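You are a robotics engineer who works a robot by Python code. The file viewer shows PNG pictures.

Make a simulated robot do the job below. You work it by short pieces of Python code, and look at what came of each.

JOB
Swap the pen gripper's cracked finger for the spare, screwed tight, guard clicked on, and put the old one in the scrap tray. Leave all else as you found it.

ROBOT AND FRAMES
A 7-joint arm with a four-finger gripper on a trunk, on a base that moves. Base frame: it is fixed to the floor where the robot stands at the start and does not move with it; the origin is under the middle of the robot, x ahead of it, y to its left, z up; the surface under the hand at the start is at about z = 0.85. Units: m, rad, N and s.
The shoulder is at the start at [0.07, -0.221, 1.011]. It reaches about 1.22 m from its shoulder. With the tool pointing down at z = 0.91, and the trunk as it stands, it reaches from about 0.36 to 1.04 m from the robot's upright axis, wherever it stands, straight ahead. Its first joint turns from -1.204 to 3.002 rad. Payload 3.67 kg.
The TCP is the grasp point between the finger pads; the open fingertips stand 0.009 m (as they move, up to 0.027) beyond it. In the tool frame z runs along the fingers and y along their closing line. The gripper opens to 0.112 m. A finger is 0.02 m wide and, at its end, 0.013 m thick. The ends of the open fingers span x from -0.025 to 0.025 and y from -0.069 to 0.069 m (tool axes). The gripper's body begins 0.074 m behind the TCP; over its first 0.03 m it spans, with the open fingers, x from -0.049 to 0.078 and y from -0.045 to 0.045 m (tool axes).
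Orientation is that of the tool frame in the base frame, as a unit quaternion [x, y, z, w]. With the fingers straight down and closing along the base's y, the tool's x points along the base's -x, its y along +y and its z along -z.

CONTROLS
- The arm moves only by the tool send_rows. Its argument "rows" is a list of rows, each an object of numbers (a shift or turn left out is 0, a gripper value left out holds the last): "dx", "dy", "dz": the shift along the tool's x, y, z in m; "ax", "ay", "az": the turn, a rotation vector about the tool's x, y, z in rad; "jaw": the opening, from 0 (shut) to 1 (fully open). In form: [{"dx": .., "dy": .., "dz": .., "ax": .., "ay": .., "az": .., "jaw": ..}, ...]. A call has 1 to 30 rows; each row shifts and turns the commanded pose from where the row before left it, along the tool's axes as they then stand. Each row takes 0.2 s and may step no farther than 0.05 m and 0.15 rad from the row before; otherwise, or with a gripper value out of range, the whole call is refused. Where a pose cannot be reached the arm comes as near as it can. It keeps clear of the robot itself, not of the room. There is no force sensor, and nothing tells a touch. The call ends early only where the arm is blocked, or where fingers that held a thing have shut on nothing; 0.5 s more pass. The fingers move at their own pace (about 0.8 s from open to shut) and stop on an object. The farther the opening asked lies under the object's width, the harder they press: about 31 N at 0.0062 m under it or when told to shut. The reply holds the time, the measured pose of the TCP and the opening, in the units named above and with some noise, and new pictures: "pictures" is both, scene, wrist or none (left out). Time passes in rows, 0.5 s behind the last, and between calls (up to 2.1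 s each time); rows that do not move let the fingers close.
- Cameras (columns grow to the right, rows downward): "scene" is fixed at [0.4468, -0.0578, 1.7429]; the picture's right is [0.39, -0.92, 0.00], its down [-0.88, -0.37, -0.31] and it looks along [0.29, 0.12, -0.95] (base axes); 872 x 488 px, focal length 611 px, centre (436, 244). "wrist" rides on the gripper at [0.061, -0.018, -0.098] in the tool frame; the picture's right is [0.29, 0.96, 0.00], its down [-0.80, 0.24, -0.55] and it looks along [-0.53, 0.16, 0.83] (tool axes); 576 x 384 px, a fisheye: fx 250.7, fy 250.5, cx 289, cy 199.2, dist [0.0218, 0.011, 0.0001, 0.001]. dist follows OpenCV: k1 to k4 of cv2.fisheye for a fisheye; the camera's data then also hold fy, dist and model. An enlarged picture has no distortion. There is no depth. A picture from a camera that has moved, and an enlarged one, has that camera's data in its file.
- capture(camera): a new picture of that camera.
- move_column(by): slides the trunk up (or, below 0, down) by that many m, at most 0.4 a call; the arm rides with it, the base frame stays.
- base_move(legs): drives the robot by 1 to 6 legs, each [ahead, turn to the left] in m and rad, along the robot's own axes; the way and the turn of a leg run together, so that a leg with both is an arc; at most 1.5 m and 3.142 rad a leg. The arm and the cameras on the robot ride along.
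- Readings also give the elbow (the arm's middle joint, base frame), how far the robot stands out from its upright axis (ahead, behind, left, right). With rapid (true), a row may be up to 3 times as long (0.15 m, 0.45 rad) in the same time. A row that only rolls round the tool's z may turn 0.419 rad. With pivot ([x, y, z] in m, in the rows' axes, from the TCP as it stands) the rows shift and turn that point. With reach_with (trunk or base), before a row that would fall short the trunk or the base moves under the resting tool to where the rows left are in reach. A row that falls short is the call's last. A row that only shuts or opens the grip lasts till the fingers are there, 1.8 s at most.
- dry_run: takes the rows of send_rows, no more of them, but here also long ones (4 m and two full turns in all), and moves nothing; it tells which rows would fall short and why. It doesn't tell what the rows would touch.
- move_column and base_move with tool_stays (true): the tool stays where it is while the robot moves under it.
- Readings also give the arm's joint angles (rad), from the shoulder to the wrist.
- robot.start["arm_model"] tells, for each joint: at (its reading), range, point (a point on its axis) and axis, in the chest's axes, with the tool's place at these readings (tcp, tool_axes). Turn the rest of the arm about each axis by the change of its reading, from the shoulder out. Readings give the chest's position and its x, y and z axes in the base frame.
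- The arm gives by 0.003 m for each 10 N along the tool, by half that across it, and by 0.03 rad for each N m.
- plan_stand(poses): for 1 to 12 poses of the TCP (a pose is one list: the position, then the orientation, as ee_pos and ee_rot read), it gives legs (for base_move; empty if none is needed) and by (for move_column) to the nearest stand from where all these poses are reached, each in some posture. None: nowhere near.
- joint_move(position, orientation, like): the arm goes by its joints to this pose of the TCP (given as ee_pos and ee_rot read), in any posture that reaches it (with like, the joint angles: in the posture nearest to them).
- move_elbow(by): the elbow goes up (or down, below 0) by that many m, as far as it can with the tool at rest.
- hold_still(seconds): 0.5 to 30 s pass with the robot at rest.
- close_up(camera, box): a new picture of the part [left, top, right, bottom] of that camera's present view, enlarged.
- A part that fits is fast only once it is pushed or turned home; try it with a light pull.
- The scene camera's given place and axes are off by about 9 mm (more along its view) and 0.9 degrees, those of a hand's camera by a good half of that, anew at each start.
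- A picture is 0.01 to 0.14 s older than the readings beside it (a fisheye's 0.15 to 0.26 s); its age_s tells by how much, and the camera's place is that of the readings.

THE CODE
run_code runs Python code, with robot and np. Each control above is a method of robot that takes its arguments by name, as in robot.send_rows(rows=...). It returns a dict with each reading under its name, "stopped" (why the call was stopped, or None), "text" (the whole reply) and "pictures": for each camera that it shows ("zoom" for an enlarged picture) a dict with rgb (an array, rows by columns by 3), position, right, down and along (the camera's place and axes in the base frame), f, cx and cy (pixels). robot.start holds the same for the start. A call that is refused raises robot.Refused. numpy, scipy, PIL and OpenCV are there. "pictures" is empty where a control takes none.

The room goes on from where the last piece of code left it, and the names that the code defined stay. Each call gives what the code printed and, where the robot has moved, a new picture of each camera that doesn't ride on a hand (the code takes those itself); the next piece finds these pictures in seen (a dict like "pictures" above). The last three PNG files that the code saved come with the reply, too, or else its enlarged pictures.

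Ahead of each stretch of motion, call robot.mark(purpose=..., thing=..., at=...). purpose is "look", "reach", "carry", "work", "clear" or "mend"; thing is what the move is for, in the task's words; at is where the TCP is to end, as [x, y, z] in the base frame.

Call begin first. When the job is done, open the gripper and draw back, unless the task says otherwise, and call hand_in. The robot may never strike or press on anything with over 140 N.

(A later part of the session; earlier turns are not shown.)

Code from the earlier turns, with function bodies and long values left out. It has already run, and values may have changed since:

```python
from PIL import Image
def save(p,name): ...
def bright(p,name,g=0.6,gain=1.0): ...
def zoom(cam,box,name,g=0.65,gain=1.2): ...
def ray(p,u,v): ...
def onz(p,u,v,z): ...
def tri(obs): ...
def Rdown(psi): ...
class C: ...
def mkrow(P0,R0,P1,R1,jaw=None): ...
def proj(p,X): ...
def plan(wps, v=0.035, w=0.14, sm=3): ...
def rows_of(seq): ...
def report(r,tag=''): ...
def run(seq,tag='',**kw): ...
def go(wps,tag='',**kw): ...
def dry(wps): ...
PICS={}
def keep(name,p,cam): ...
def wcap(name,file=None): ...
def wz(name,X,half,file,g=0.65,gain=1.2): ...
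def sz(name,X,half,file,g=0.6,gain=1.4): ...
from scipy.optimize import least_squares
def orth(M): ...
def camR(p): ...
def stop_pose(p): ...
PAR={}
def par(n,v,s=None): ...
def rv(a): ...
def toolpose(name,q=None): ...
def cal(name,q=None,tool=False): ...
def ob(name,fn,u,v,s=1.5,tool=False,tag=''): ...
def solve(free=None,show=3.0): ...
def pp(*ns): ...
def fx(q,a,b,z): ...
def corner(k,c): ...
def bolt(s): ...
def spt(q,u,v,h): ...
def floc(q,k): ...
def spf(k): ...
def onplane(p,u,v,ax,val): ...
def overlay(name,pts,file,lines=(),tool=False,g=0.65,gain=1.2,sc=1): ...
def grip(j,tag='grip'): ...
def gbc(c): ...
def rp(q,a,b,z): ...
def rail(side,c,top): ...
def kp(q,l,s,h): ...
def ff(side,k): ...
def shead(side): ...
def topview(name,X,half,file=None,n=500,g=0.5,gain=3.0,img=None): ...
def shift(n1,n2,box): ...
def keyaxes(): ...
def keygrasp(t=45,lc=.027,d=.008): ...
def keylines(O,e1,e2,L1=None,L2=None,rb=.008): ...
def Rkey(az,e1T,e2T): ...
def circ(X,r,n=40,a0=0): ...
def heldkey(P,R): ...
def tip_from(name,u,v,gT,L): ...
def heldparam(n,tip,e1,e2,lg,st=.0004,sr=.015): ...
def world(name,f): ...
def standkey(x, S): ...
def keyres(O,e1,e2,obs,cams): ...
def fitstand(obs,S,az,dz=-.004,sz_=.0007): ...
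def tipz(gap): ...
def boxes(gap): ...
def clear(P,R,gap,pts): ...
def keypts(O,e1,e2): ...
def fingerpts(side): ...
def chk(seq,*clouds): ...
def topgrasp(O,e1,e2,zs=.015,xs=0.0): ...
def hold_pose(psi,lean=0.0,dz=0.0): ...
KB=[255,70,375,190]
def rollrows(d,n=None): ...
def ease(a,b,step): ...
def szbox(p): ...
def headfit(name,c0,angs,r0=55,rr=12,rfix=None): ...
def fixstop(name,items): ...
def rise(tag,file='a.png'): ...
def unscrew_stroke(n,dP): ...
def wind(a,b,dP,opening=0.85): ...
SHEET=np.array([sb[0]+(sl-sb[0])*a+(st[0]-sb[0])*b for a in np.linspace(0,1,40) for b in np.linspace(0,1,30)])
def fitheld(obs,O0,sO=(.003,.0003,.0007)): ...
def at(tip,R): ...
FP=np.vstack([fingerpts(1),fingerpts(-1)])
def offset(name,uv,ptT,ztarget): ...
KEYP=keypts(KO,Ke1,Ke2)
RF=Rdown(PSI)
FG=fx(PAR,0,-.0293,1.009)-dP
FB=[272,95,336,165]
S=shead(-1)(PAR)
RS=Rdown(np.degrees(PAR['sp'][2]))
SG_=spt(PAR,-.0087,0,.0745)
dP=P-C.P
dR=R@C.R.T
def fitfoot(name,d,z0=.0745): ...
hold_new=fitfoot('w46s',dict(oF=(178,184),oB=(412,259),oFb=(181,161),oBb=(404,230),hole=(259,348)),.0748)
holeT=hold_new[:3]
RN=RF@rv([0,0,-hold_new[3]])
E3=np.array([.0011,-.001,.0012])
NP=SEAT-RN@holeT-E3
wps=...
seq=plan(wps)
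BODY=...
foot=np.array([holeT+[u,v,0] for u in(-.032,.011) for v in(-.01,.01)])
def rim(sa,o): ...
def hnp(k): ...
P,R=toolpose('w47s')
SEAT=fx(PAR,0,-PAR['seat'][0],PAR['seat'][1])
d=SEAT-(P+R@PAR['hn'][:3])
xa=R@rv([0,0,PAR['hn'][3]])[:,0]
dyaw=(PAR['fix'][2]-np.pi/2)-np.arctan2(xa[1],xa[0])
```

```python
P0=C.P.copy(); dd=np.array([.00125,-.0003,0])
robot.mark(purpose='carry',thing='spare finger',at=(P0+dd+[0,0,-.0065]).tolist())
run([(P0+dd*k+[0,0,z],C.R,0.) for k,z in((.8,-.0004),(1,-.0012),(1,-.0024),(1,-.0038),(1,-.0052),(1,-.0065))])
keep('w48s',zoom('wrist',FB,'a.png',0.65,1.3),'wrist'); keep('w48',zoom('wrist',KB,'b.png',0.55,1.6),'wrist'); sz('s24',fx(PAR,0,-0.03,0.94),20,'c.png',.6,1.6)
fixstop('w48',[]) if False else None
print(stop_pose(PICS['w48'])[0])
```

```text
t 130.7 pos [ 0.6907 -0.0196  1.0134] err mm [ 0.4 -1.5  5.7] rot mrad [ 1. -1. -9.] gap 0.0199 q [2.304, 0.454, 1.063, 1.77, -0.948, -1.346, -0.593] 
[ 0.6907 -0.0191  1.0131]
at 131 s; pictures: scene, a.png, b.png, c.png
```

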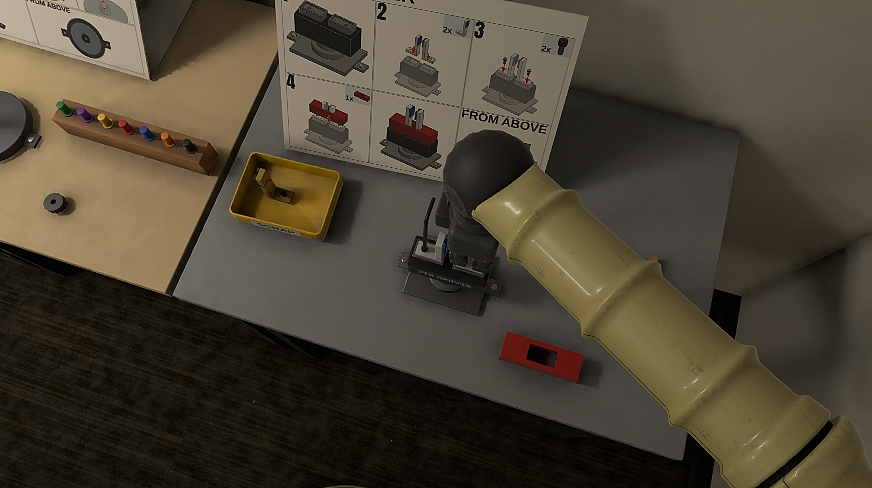

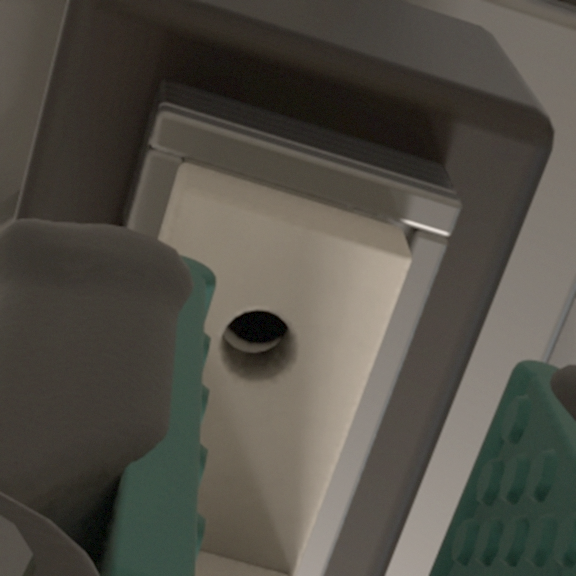

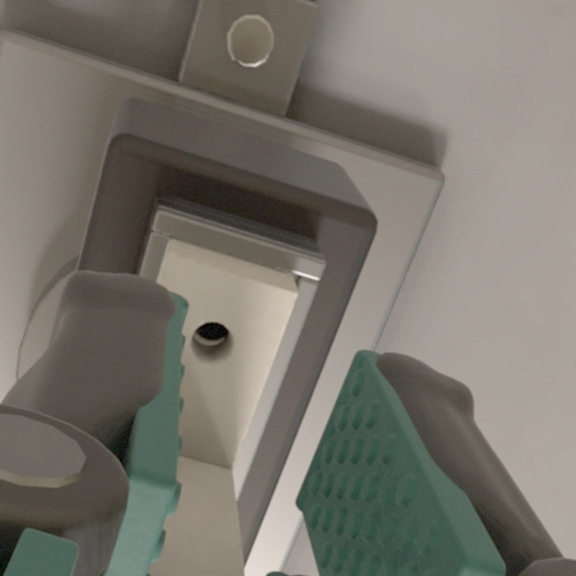

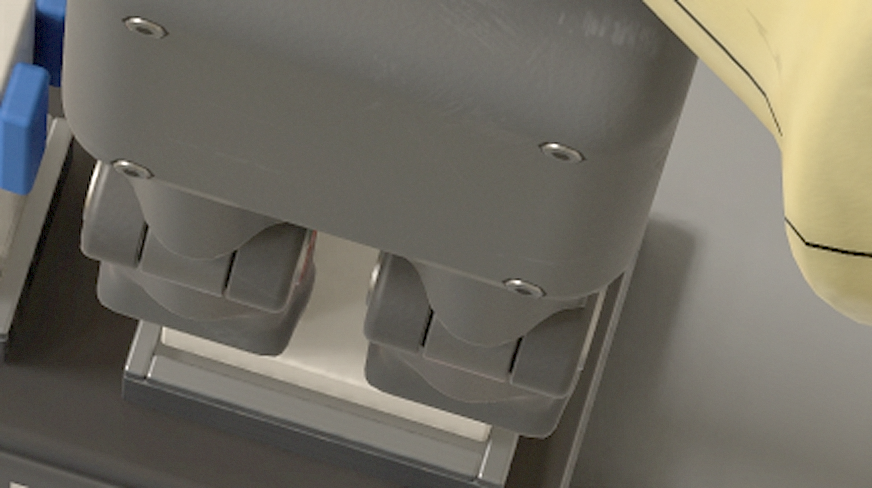

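```python
P1=P0+np.array([.0007,0,-.0012])
robot.mark(purpose='mend',thing='spare finger',at=(P1+[0,0,-.005]).tolist())
run([(C.P+[0,0,.003],C.R,0.),(P1,C.R,0.),(P1,C.R,0.)])
keep('w49s',zoom('wrist',FB,'a.png',0.6,1.8),'wrist'); keep('w49z',zoom('wrist',[288,102,328,142],'b.png',0.6,1.8),'wrist'); sz('s25',fx(PAR,-.012,-0.03,0.94),14,'c.png',.6,1.6)
```

```text
t 131.5 pos [ 0.6917 -0.0185  1.0146] err mm [ 2.  -0.7  1.6] rot mrad [ -0.   3. -10.] gap 0.0199 q [2.306, 0.45, 1.063, 1.768, -0.942, -1.351, -0.595]
at 131 s; pictures: scene, a.png, b.png, c.png
```

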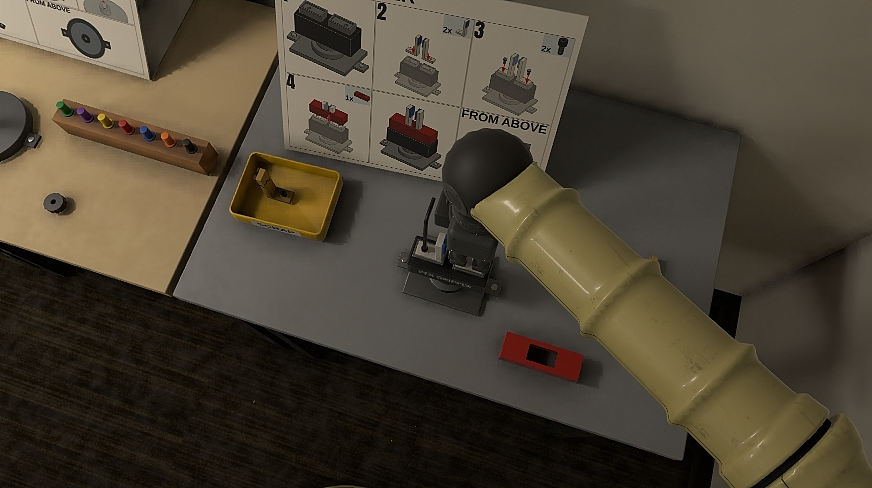

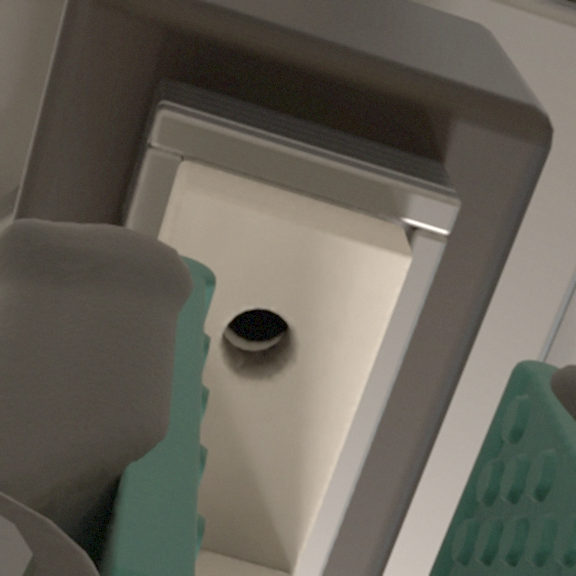

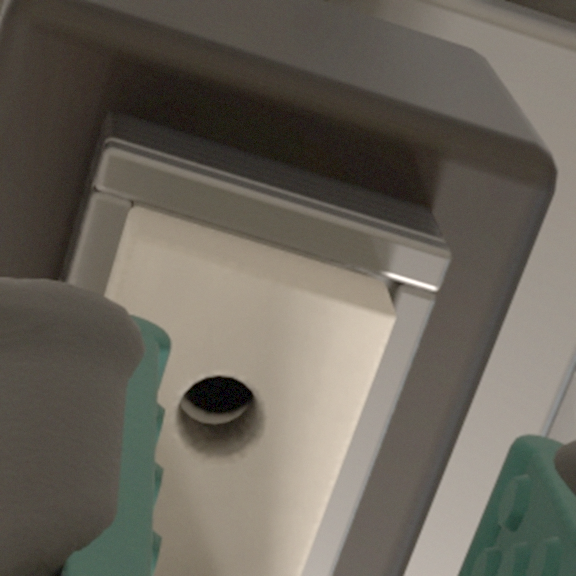

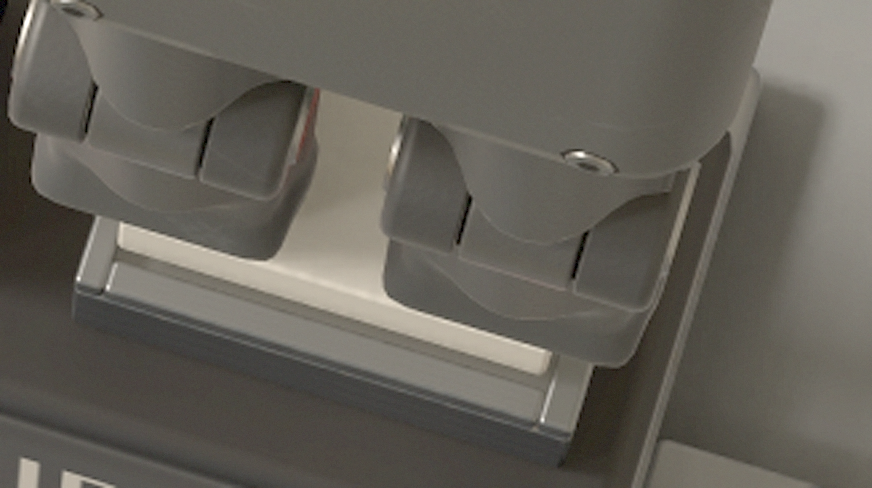

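```python
P2=P1+np.array([-.0008,0,.0003])
run([(P2,C.R,0.)])
keep('w50z',zoom('wrist',[288,102,328,142],'b.png',0.6,1.8),'wrist'); sz('s26',fx(PAR,-.012,-0.03,0.94),14,'c.png',.6,1.6)
print(shift('w49z','w50z',(80,60,480,200)),shift('s25','s26',(20,20,600,200)))
```

```text
t 132.0 pos [ 0.6904 -0.0187  1.0149] err mm [ 1.5 -0.9  1.6] rot mrad [ -0.   3. -10.] gap 0.0199 q [2.307, 0.452, 1.063, 1.77, -0.942, -1.351, -0.595] 
(0.998, array([-4.1768, -8.0065])) (0.988, array([ 6.1882, 11.642 ]))
at 132 s; pictures: scene, b.png, c.png
```

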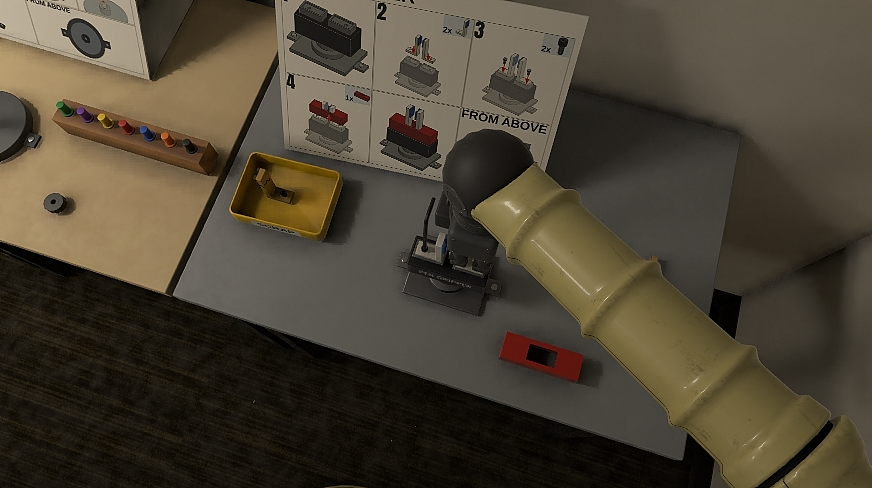

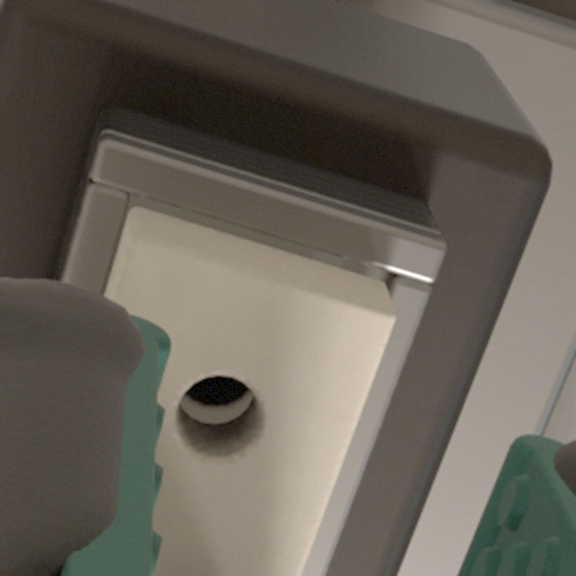

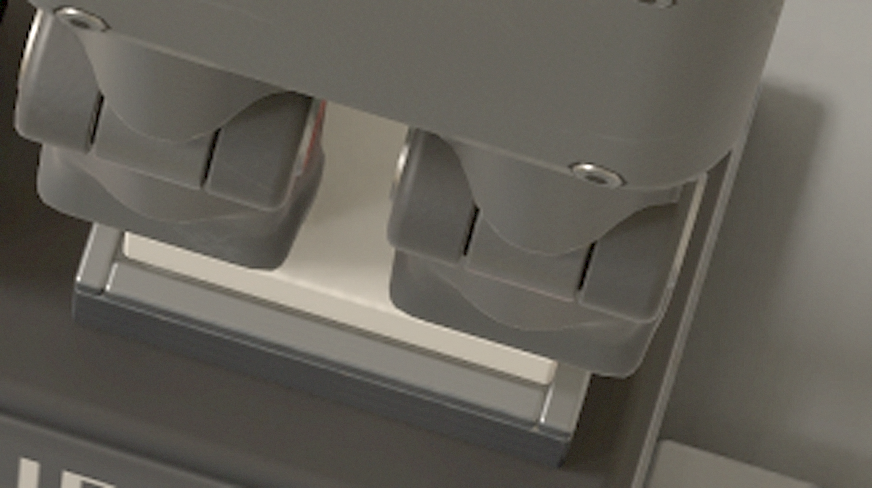

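```python
print(shift('s25','s26',(40,280,560,480)))
def still(t=0.5):
    r=robot.hold_still(seconds=t); report(r,'still')
for i in range(2):
    still(0.5)
    keep('w51z%d'%i,zoom('wrist',[288,102,328,142],'b.png',0.6,1.8),'wrist'); sz('s27%d'%i,fx(PAR,-.012,-0.03,0.94),14,'c.png',.6,1.6)
    print(shift('w49z','w51z%d'%i,(80,60,480,200)),shift('s25','s27%d'%i,(20,20,600,200)),C.r['chest position'])
```

```text
(0.947, array([0.1852, 6.9036]))
still t 132.5 pos [ 0.6906 -0.0187  1.0149] err mm [ 1.7 -0.9  1.6] rot mrad [ -0.   3. -10.] gap 0.0199 q [2.307, 0.452, 1.063, 1.77, -0.942, -1.351, -0.595] 
(0.998, array([-14.655 ,  -5.2389])) (0.99, array([7.1221, 9.1304])) [0.0002, -0.0002, 1.0116]
still t 133.0 pos [ 0.6906 -0.0186  1.0149] err mm [ 1.7 -0.8  1.6] rot mrad [ -0.   3. -10.] gap 0.0199 q [2.307, 0.452, 1.063, 1.77, -0.942, -1.351, -0.595] 
(0.998, array([-13.8642,  -5.3676])) (0.99, array([6.6663, 9.5218])) [0.0002, -0.0002, 1.0116]
at 133 s; pictures: scene, b.png, c.png
```

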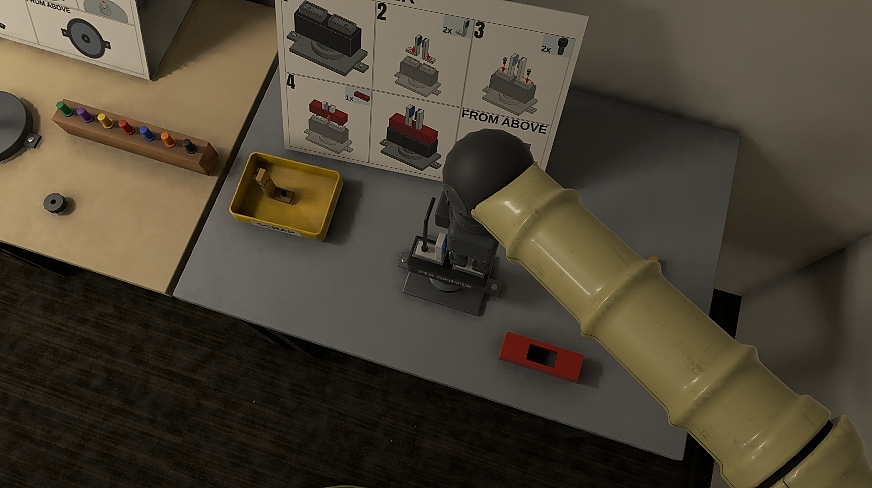

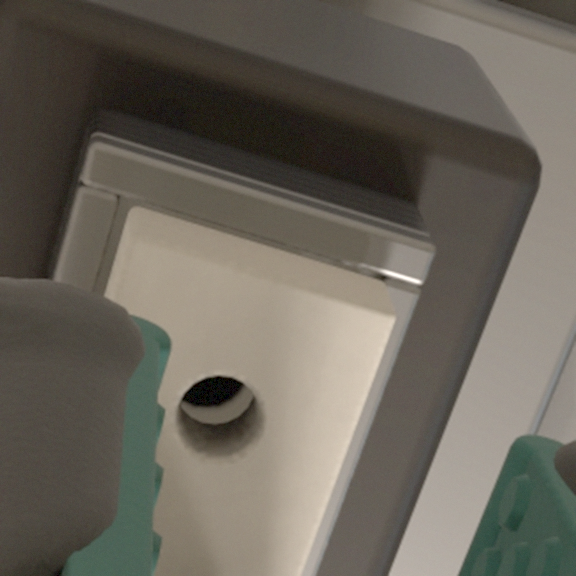

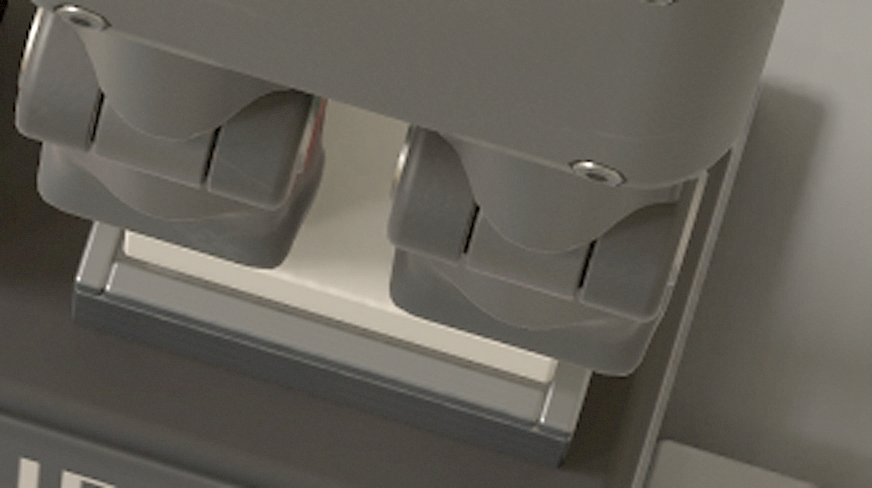

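```python
P3=P2+np.array([.00015,.0004,0])
robot.mark(purpose='carry',thing='spare finger',at=(P3+[0,0,-.005]).tolist())
run([(P3+[0,0,z],C.R,0.) for z in(0,-.0004,-.001,-.0018,-.0028,-.004,-.005,-.005)])
keep('w52z',zoom('wrist',[288,102,328,142],'b.png',0.6,1.8),'wrist'); sz('s28',fx(PAR,-.012,-0.03,0.94),14,'c.png',.6,1.6)
print(stop_pose(PICS['w52z'])[0])
```

```text
t 134.6 pos [ 0.69   -0.0186  1.0098] err mm [ 0.9 -1.2  1.5] rot mrad [  0.   0. -10.] gap 0.0199 q [2.306, 0.45, 1.059, 1.773, -0.946, -1.344, -0.592] 
[ 0.6903 -0.019   1.0102]
at 135 s; pictures: scene, b.png, c.png
```

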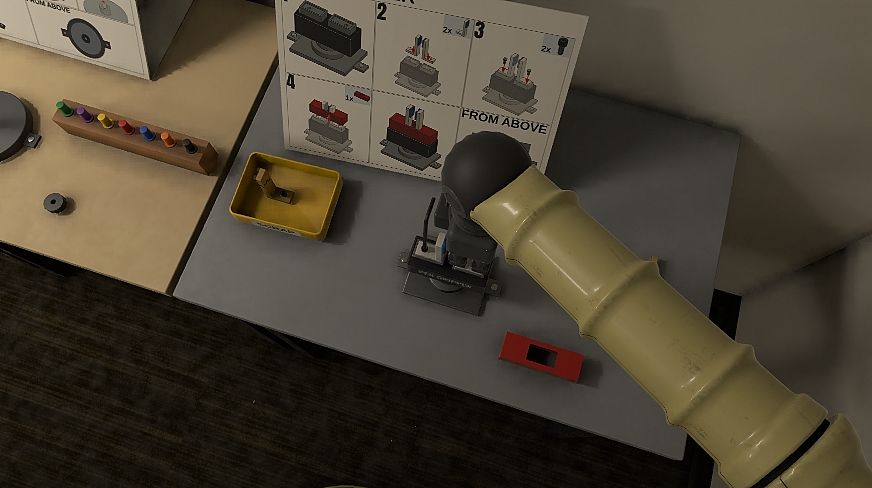

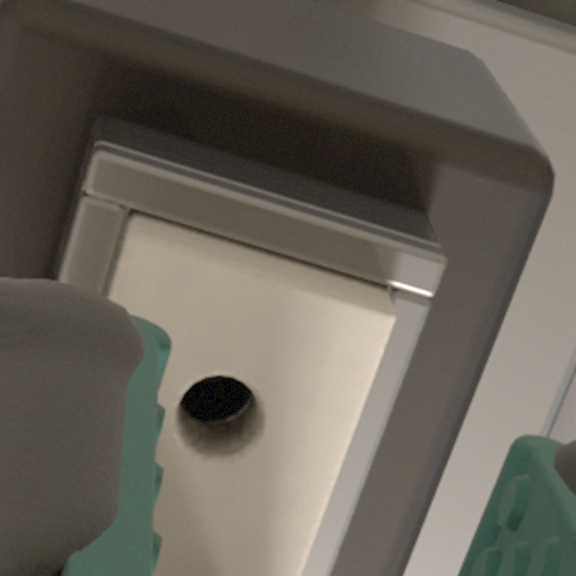

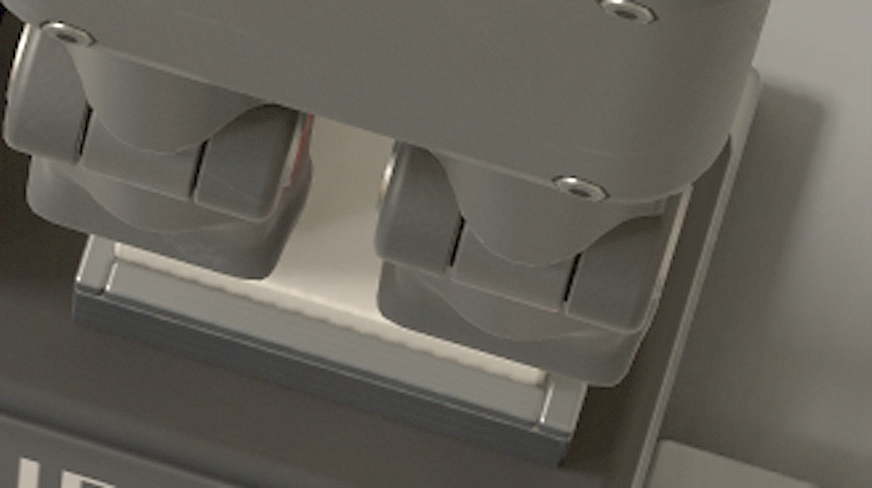

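```python
par('old',[0.702,0.30,np.radians(275.7),0.853]); par('osc',[0,0,.018],[.0005,.0005,.001])
def opt(q,u,v,h):
    c=q['old']; cs,sn=np.cos(c[2]),np.sin(c[2]); return np.array([c[0]+u*cs-v*sn,c[1]+u*sn+v*cs,c[3]+h])
def opf(k): return lambda q: opt(q,*floc(q,k))
for n,d in {'w44':dict(oF=(163,179),oB=(272,213),oFb=(165,171),oBb=(268,203),toF=(103,496),toB=(239,532),tiF=(90,546)),
 's22t':dict(oB=(549,425),oF=(598,314),oBb=(560,442),oFb=(609,334),iB=(324,358),iBb=(335,375),toB=(260,206),toF=(308,85),tiB=(207,192),tiF=(257,71))}.items():
    for k,uv in d.items(): ob(n,opf(k),*uv,s=2,tag='old'+k)
osc=lambda q: opt(q,*q['osc'])
ob('w44',osc,203,276,s=1); ob('s22t',osc,491,323,s=1.5)
solve(); pp('old','osc'); H=osc(PAR); print(H)
PSS=np.degrees(PAR['old'][2])-180+20; RSC=Rdown(PSS); headT=np.array([.0195,0,.0262-.0065])
SP=H-RSC@headT; E4=np.array([.0033,-.0015,.0013])
robot.mark(purpose='work',thing='spare finger',at=(C.P+[0,0,-.0015]).tolist())
P4=C.P+[0,0,-.0015]; R4=C.R
run([(P4,R4,0.),(P4,R4,0.)])
robot.mark(purpose='clear',thing='spare finger',at=(P4+[0,0,.04]).tolist())
run([(P4+[0,0,.001],R4,0.),(P4+[0,0,.001],R4,0.34)]+[(P4+[0,0,z],R4,0.34) for z in(.006,.018,.032,.045)])
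keep('w53s',zoom('wrist',FB,'c.png',0.6,1.6),'wrist')
OLDP=np.array([opt(PAR,u,v,h) for u in(-.032,-.0194) for v in(-.01,0,.01) for h in np.linspace(0,.072,25)])
wps=[(P4+[-.004,0,.088],Rdown(262),None,0.025),(fx(PAR,-.005,.10,1.095),Rdown(215),None),(SP-E4+[0,-.003,.085],RSC,0.24),(SP-E4+[0,0,.018],None,None,0.02)]
seq=plan(wps); seq+=[seq[-1]]; chk(seq,KEYP,FP,OLDP,SHEET); print(dry(wps+[(SP,None)]))
```

```text
rms 0.750944441604608
  big s1 guardFL [205. 150.] [-1.2783  5.1513]
  big w47s rim [143.  83.] [-2.4025  3.9951]
old [0.7029 0.3002 4.8096 0.8534] +- [0.0003 0.0004 0.0045 0.0008]
osc [-0.0003 -0.0002  0.0188] +- [0.0002 0.0002 0.0006]
[0.7026 0.3004 0.8722]
 t 135.1 pos [ 0.6901 -0.0189  1.0097] err mm [ 1.  -1.5  2.9] rot mrad [-0.  3. -9.] gap 0.0199 q [2.304, 0.452, 1.059, 1.773, -0.946, -1.34, -0.593] 
 t 137.0 pos [ 0.6907 -0.0188  1.0541] err mm [ 1.6 -1.4  2.3] rot mrad [-0.  3. -9.] gap 0.0376 q [2.337, 0.45, 1.086, 1.733, -0.909, -1.4, -0.614] 
[ 41.  44.  46.  41.  34.  32.  32.  33.  39.  48.  57.  70.  83.  90.  98. 108. 119. 124. 132. 142. 155. 164. 169. 170. 171. 171. 171. 171.]
[ 27.  41.  55.  62.  62.  62.  62.  65.  70.  76.  83.  93. 105. 115. 125. 133. 143. 154. 162. 169. 179. 186. 189. 189. 189. 190. 190. 190.]
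[328. 334. 331. 318. 296. 276. 256. 238. 221. 205. 191. 177. 163. 149. 131. 113.  96.  80.  65.  50.  37.  24.  10.   8.   7.   5.   4.   4.]
[202. 210. 218. 221. 219. 218. 217. 217. 215. 210. 203. 197. 186. 174. 162. 151. 141. 131. 122. 113. 105.  96.  87.  77.  66.  60.  56.  56.]
every row is in reach
at 137 s; pictures: scene, c.png
```

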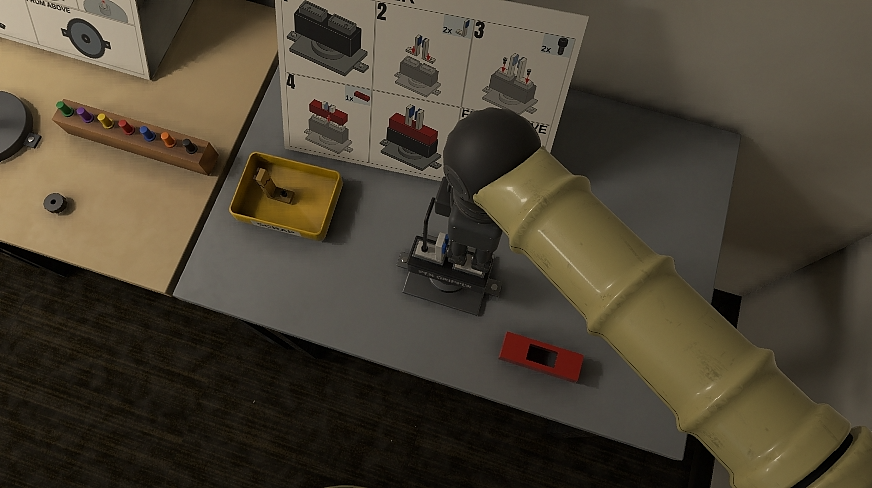

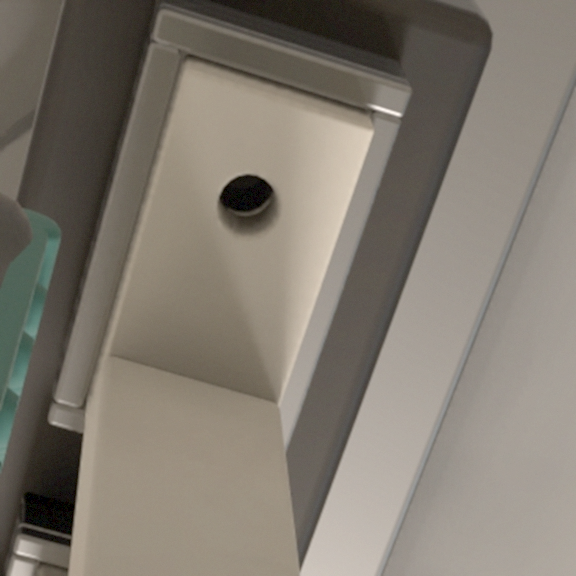

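```python
PSS=np.degrees(PAR['old'][2])-180+17; RSC=Rdown(PSS); SP=H-RSC@headT
wps=[(P4+[-.004,0,.088],Rdown(262),None,0.025),(fx(PAR,-.005,.10,1.095),Rdown(215),None),(SP-E4+[0,-.003,.085],RSC,0.24),(SP-E4+[0,0,.018],None,None,0.02)]
seq=plan(wps); seq+=[seq[-1]]; chk([(P+E4,R,j) for P,R,j in seq[-8:]],OLDP)
robot.mark(purpose='reach',thing='screw',at=SP.tolist())
run(seq)
HB=[280,85,360,165]
keep('w54',zoom('wrist',HB,'a.png',0.6,1.6),'wrist'); wcap('w54f','b.png')
print(proj(cal('w54'),[H,opf('oF')(PAR),opf('oB')(PAR)]))
```

```text
[39. 27. 14. 11. 11.  9.  8.  8.]
 t 143.5 pos [0.7098 0.2826 0.9082] err mm [ 3.  -1.3 -0.4] rot mrad [-2.  1. -4.] gap 0.026 q [2.332, -0.255, 0.78, 1.361, -0.457, -1.068, 2.143] 
[[211.2819 375.2281]
 [222.3098 492.6909]
 [ 37.9139 376.0056]]
at 143 s; pictures: scene, a.png, b.png
```

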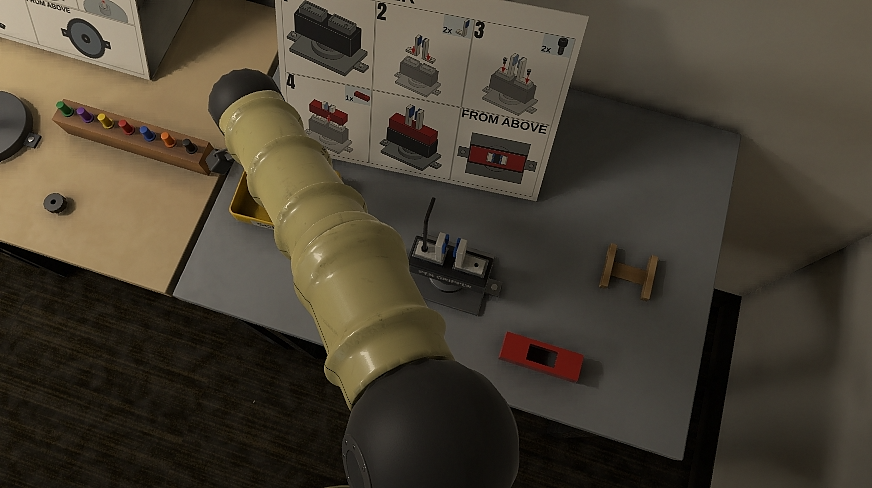

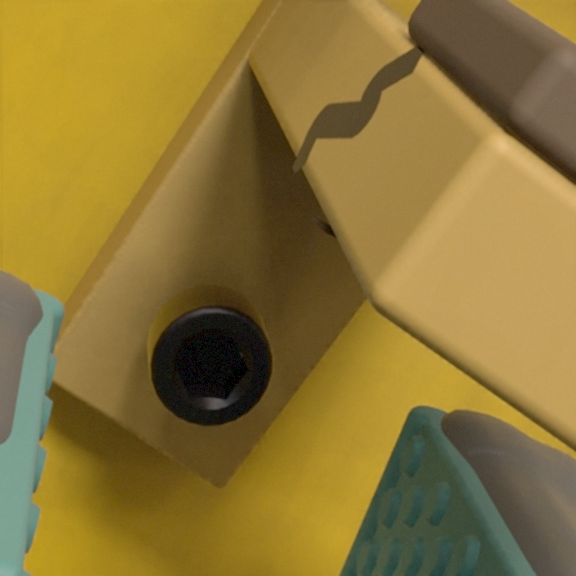

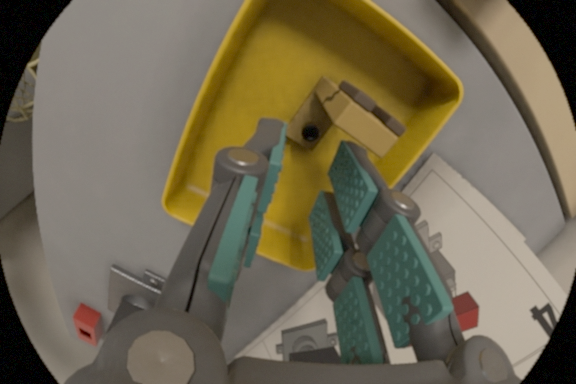

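```python
sz('s29',fx(PAR,0,-0.03,0.94),16,'c.png',.7,1.1)
ob('w54',osc,211.5,365.5,s=1)
for k,uv in dict(oF=(220,489),toB=(370,302),tiB=(498,131)).items(): ob('w54',opf(k),*uv,s=3,tag='old'+k)
solve(['old','osc','stop%d'%PICS['w54']['log'],'stop%d'%PICS['w44']['log']]); pp('old','osc'); H=osc(PAR)
P,R=toolpose('w54'); d=H-(P+R@headT); print(R.T@(H-P),d*1e3,(P-C.P)*1e3)
robot.mark(purpose='reach',thing='screw',at=(C.P+d).tolist())
seq=plan([(C.P+d,None,0.16,0.007)],sm=2); run(seq+[seq[-1]])
keep('w55',zoom('wrist',HB,'a.png',0.6,1.6),'wrist')
print(proj(cal('w55',tool=True),headT))
```

```text
rms 0.7484344676065029
  big s1 guardFL [205. 150.] [-1.2783  5.1513]
  big w47s rim [143.  83.] [-2.4025  3.9951]
old [0.7029 0.3002 4.8076 0.8534] +- [0.0002 0.0002 0.0037 0.0005]
osc [-0.0004 -0.0003  0.0183] +- [0.0001 0.0001 0.0003]
[0.0201 0.0003 0.0368] [  0.0218   0.6226 -17.0994] [ 3.164  -1.9204 -0.1436]
 t 144.7 pos [0.7086 0.283  0.891 ] err mm [ 1.8 -1.6 -0.5] rot mrad [-2.  1. -4.] gap 0.0194 q [2.318, -0.264, 0.766, 1.368, -0.457, -1.044, 2.145] 
[[221.8729 453.0315]]
at 145 s; pictures: scene, c.png, a.png
```

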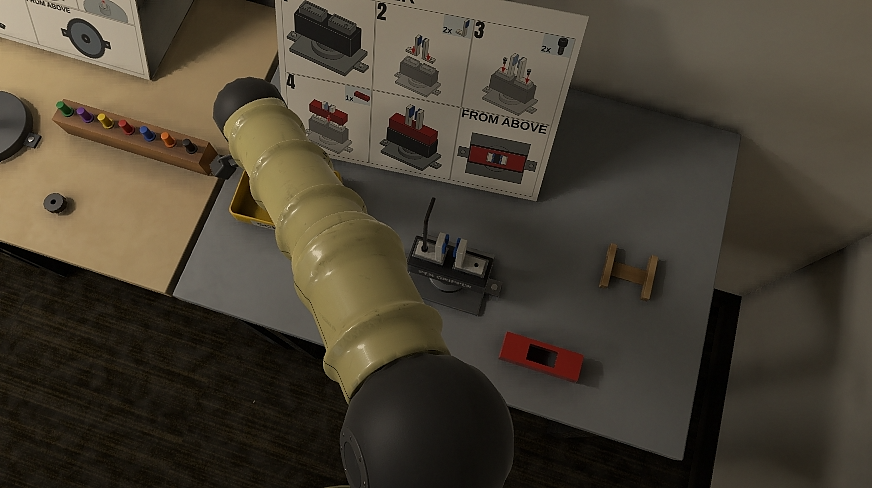

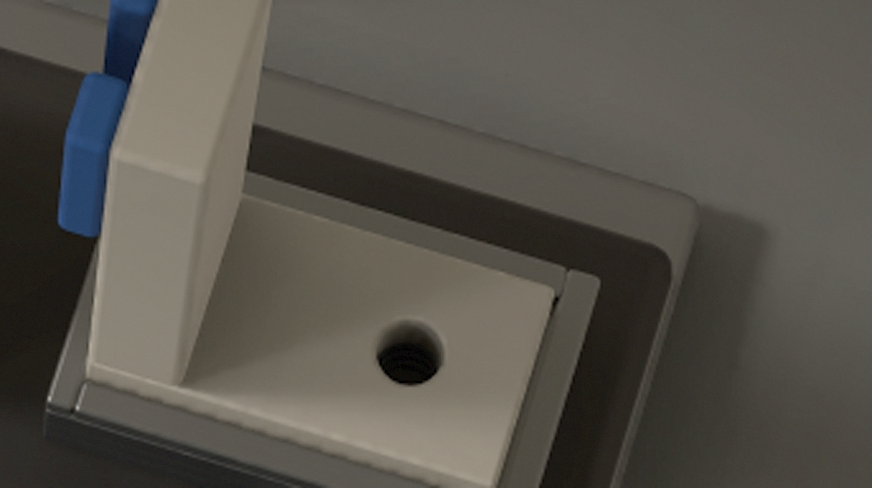

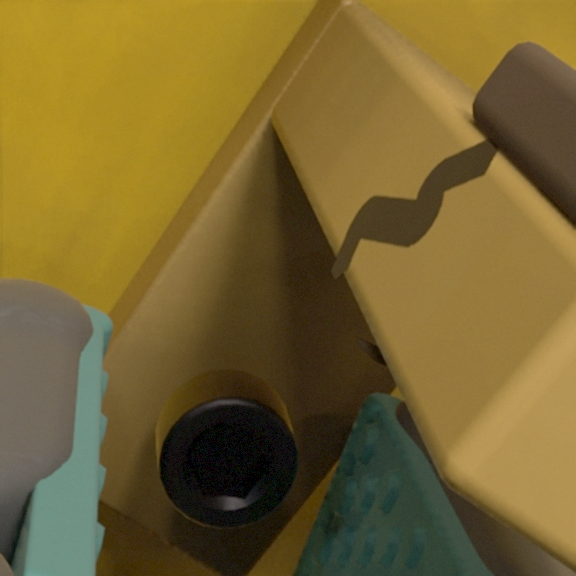

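```python
P5=C.P+C.R@np.array([0,.0005,0]); R5=C.R
run([(P5,R5,C.jaw),(P5,R5,0.)])
keep('w56',zoom('wrist',HB,'a.png',0.6,1.6),'wrist')
robot.mark(purpose='carry',thing='screw',at=(S+[0,0,.004]-RSC@headT).tolist())
run([(P5+[0,0,z],R5,0.) for z in(.001,.003,.006,.009,.012,.012)])
keep('w57',zoom('wrist',HB,'b.png',0.6,1.6),'wrist'); HZ=[290,120,334,164]; keep('w57z',zoom('wrist',HZ,'c.png',0.5,2.5),'wrist')
```

```text
t 145.7 pos [0.7088 0.2832 0.8906] err mm [ 1.5 -1.6 -0.9] rot mrad [-2.  1. -4.] gap 0.0098 q [2.318, -0.265, 0.766, 1.367, -0.457, -1.044, 2.145] 
 t 147.2 pos [0.7111 0.2845 0.9048] err mm [ 3.8 -0.3  1.3] rot mrad [-2.  1. -4.] gap 0.0098 q [2.33, -0.262, 0.771, 1.358, -0.449, -1.061, 2.138]
at 147 s; pictures: scene, a.png, b.png, c.png
```

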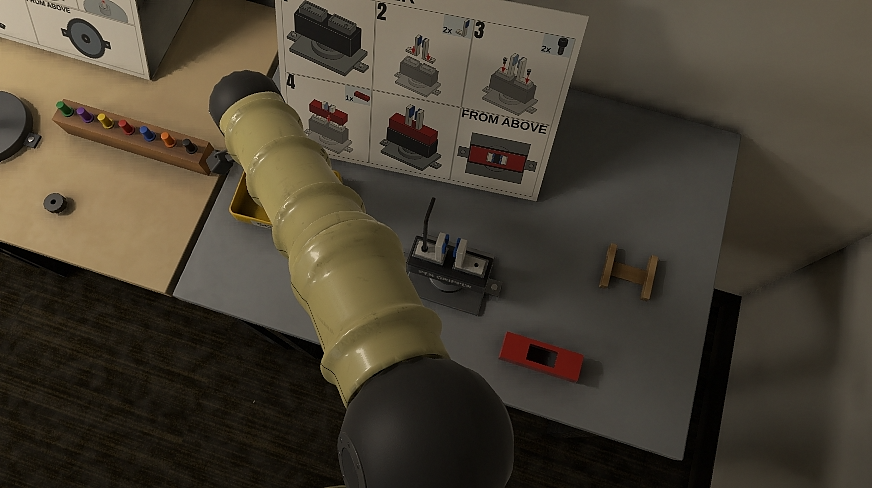

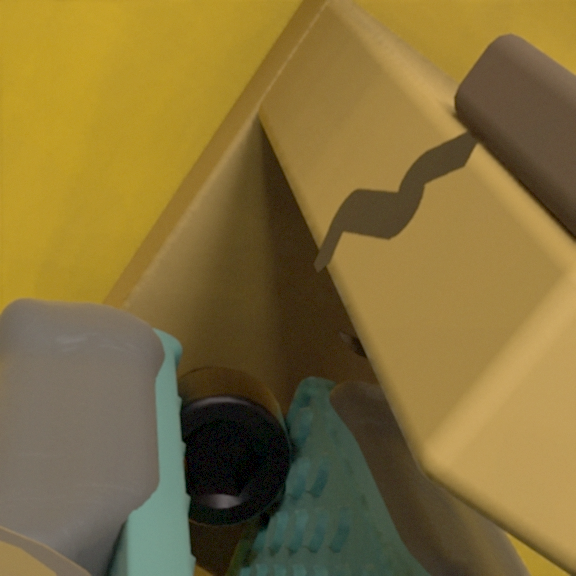

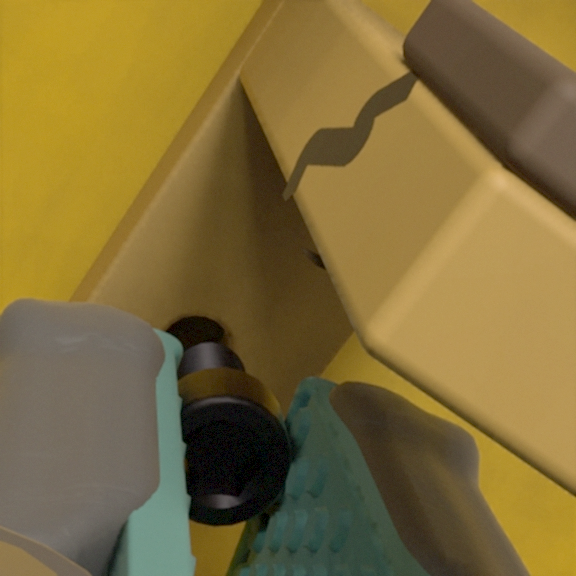

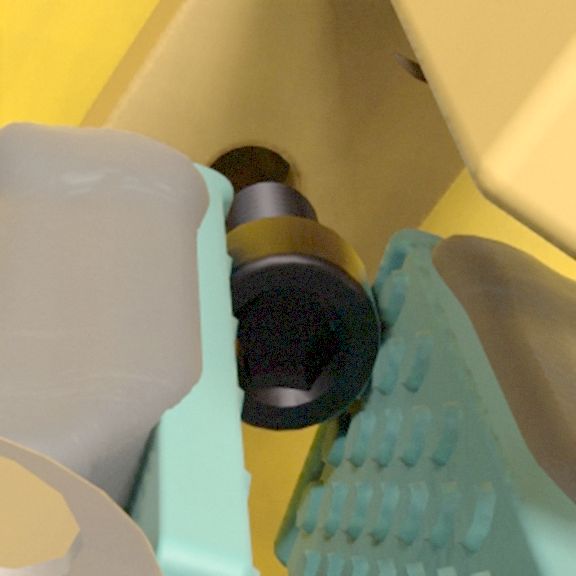

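```python
c=cal('w57z',tool=True); headT=onplane(c,284,341,2,.0195); print(headT)
def screwlines(h,ax=np.array([0,0,1.])): return [circ(h,.0048),circ(h+ax*.006,.005),circ(h+ax*.0175,.003)]
overlay('w57z',[],'c.png',screwlines(headT),tool=True,g=.5,gain=2.5,sc=2)
FT=PAR['seat'][1]+PAR['fd'][3]; HOLE=onz(cal('s29'),411,352.5,FT); print(HOLE,fx(PAR,0,-PAR['seat'][0],FT))
stipT=headT+[0,0,.018]
E5=np.array([.001,-.0008,.001]); SPL=HOLE-RSC@stipT-E5
wps=[(C.P+[-.002,-.012,.035],None,None,0.018),(fx(PAR,-.075,.14,1.01),None,None),(fx(PAR,-.075,-.06,1.005),None,None),(SPL+[.001,-.012,.02],RSC,None,0.025),(SPL+[0,0,.002],None,None,0.008)]
seq=plan(wps); seq+=[seq[-1]]*2; chk(seq,KEYP,FP,OLDP)
robot.mark(purpose='carry',thing='screw',at=(SPL-[0,0,.0077]).tolist())
run(seq)
keep('w58',zoom('wrist',HB,'a.png',0.6,1.3),'wrist'); keep('w58z',zoom('wrist',HZ,'b.png',0.6,1.5),'wrist'); Image.open('c.png').save('c.png')
P,R=toolpose('w58'); print((HOLE-(P+R@stipT))*1e3,proj(cal('w58z'),[HOLE,P+R@stipT]))
```

```text
[ 0.0191 -0.      0.0195]
[ 0.6908 -0.0266  0.9427] [ 0.6911 -0.0268  0.9427]
[172. 169. 165. 156. 142. 126. 114. 103.  94.  80.  64.  52.  54.  62.  68.  68.  60.  48.  41.  39.  35.  28.  23.  21.  21.  21.]
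[190. 187. 184. 174. 161. 144. 132. 124. 119. 102.  79.  52.  38.  38.  43.  43.  34.  19.  17.  15.  14.  10.   7.   6.   6.   6.]
[  6.   9.  15.  24.  38.  63.  91. 121. 150. 179. 207. 231. 253. 277. 302. 319. 326. 323. 322. 319. 315. 309. 305. 303. 303. 303.]
 t 152.5 pos [ 0.6984 -0.0439  0.9805] err mm [ 1.3 -0.4 -0.7] rot mrad [-2.  1. -4.] gap 0.0098 q [2.56, 0.244, 0.613, 1.796, -0.593, -1.044, 1.948] 
[-0.1062  0.3093 -1.2298] [[262.5278 212.7576]
 [261.7369 224.767 ]]
at 153 s; pictures: scene, a.png, b.png, c.png
```

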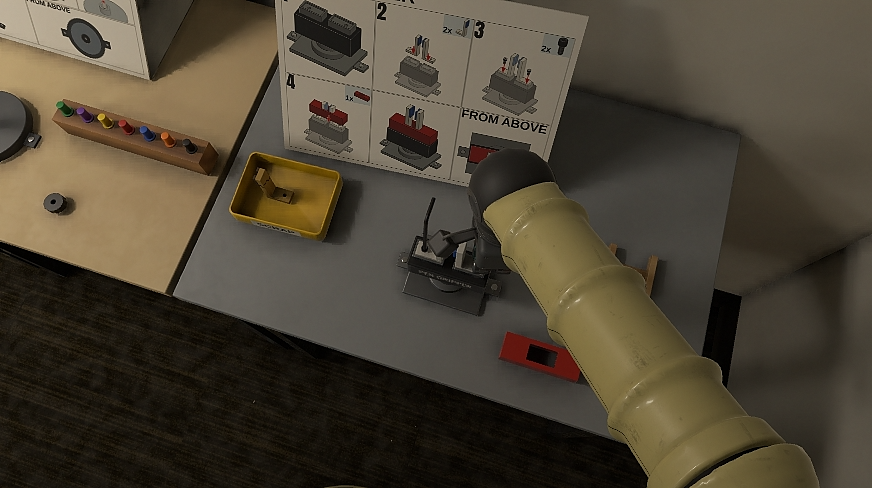

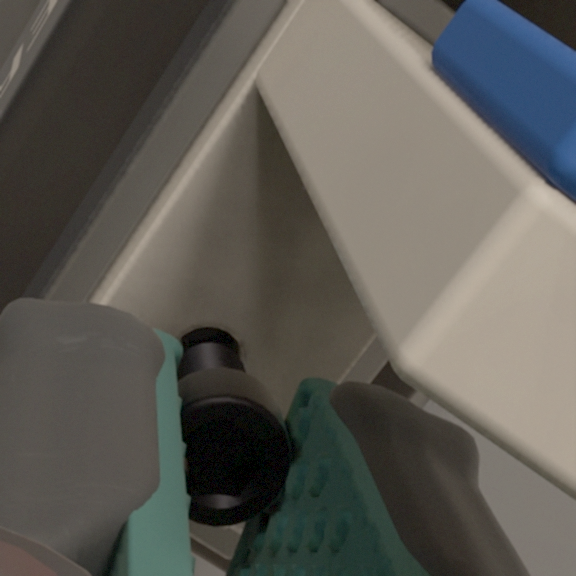

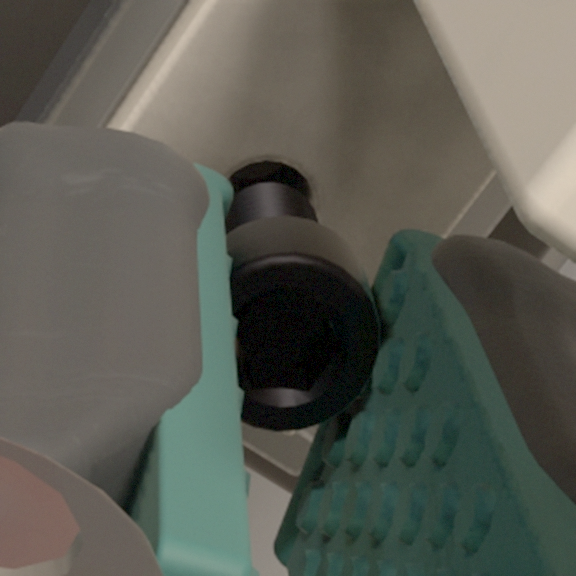

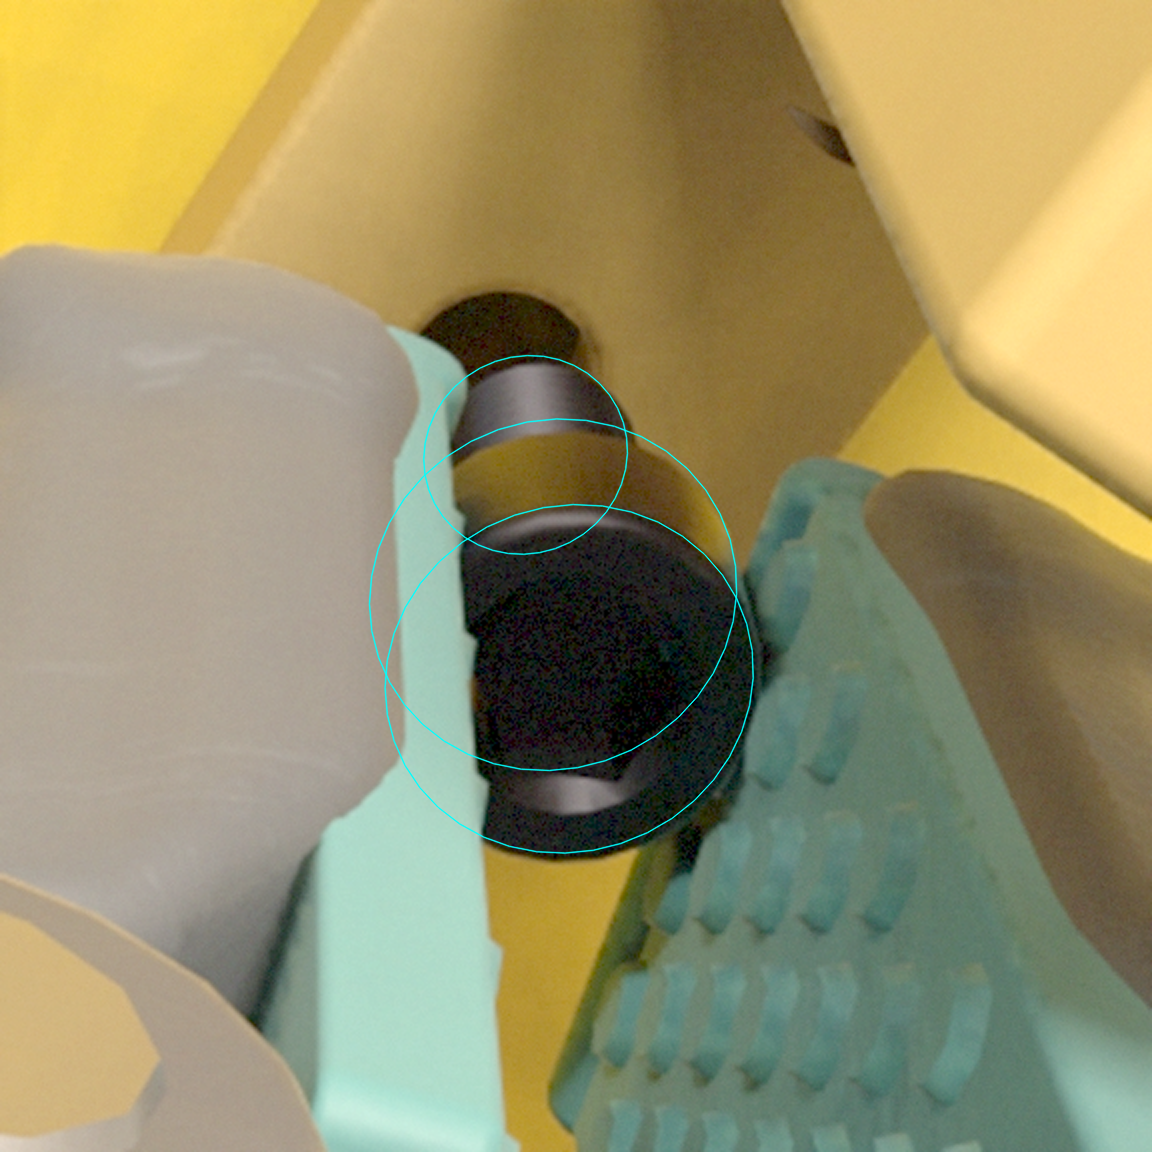

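```python
c=cal('w58z',tool=True); stipT=onplane(c,267,231,2,.037)
d=offset('w58z',(268,217),stipT,FT); print(d*1e3)
P6=C.P+[d[0],d[1],0]; R6=C.R
run([(P6+[0,0,z],R6,0.) for z in(-.0003,-.001,-.0018,-.0028,-.004,-.0055,-.0055)])
keep('w59',zoom('wrist',HB,'a.png',0.6,1.3),'wrist'); keep('w59z',zoom('wrist',HZ,'b.png',0.6,1.5),'wrist')
print(stop_pose(PICS['w58'])[0],stop_pose(PICS['w59'])[0],shift('w58z','w59z',(240,240,370,430)))
```

```text
[-0.0339  0.2983 -1.7293]
 t 154.0 pos [ 0.6988 -0.0443  0.9773] err mm [ 1.7 -1.1  1.6] rot mrad [-2.  1. -4.] gap 0.0098 q [2.557, 0.243, 0.609, 1.799, -0.595, -1.035, 1.948] 
[ 0.6982 -0.0446  0.9815] [ 0.6987 -0.0446  0.977 ] (0.99, array([0.1718, 0.1118]))
at 154 s; pictures: scene, a.png, b.png
```

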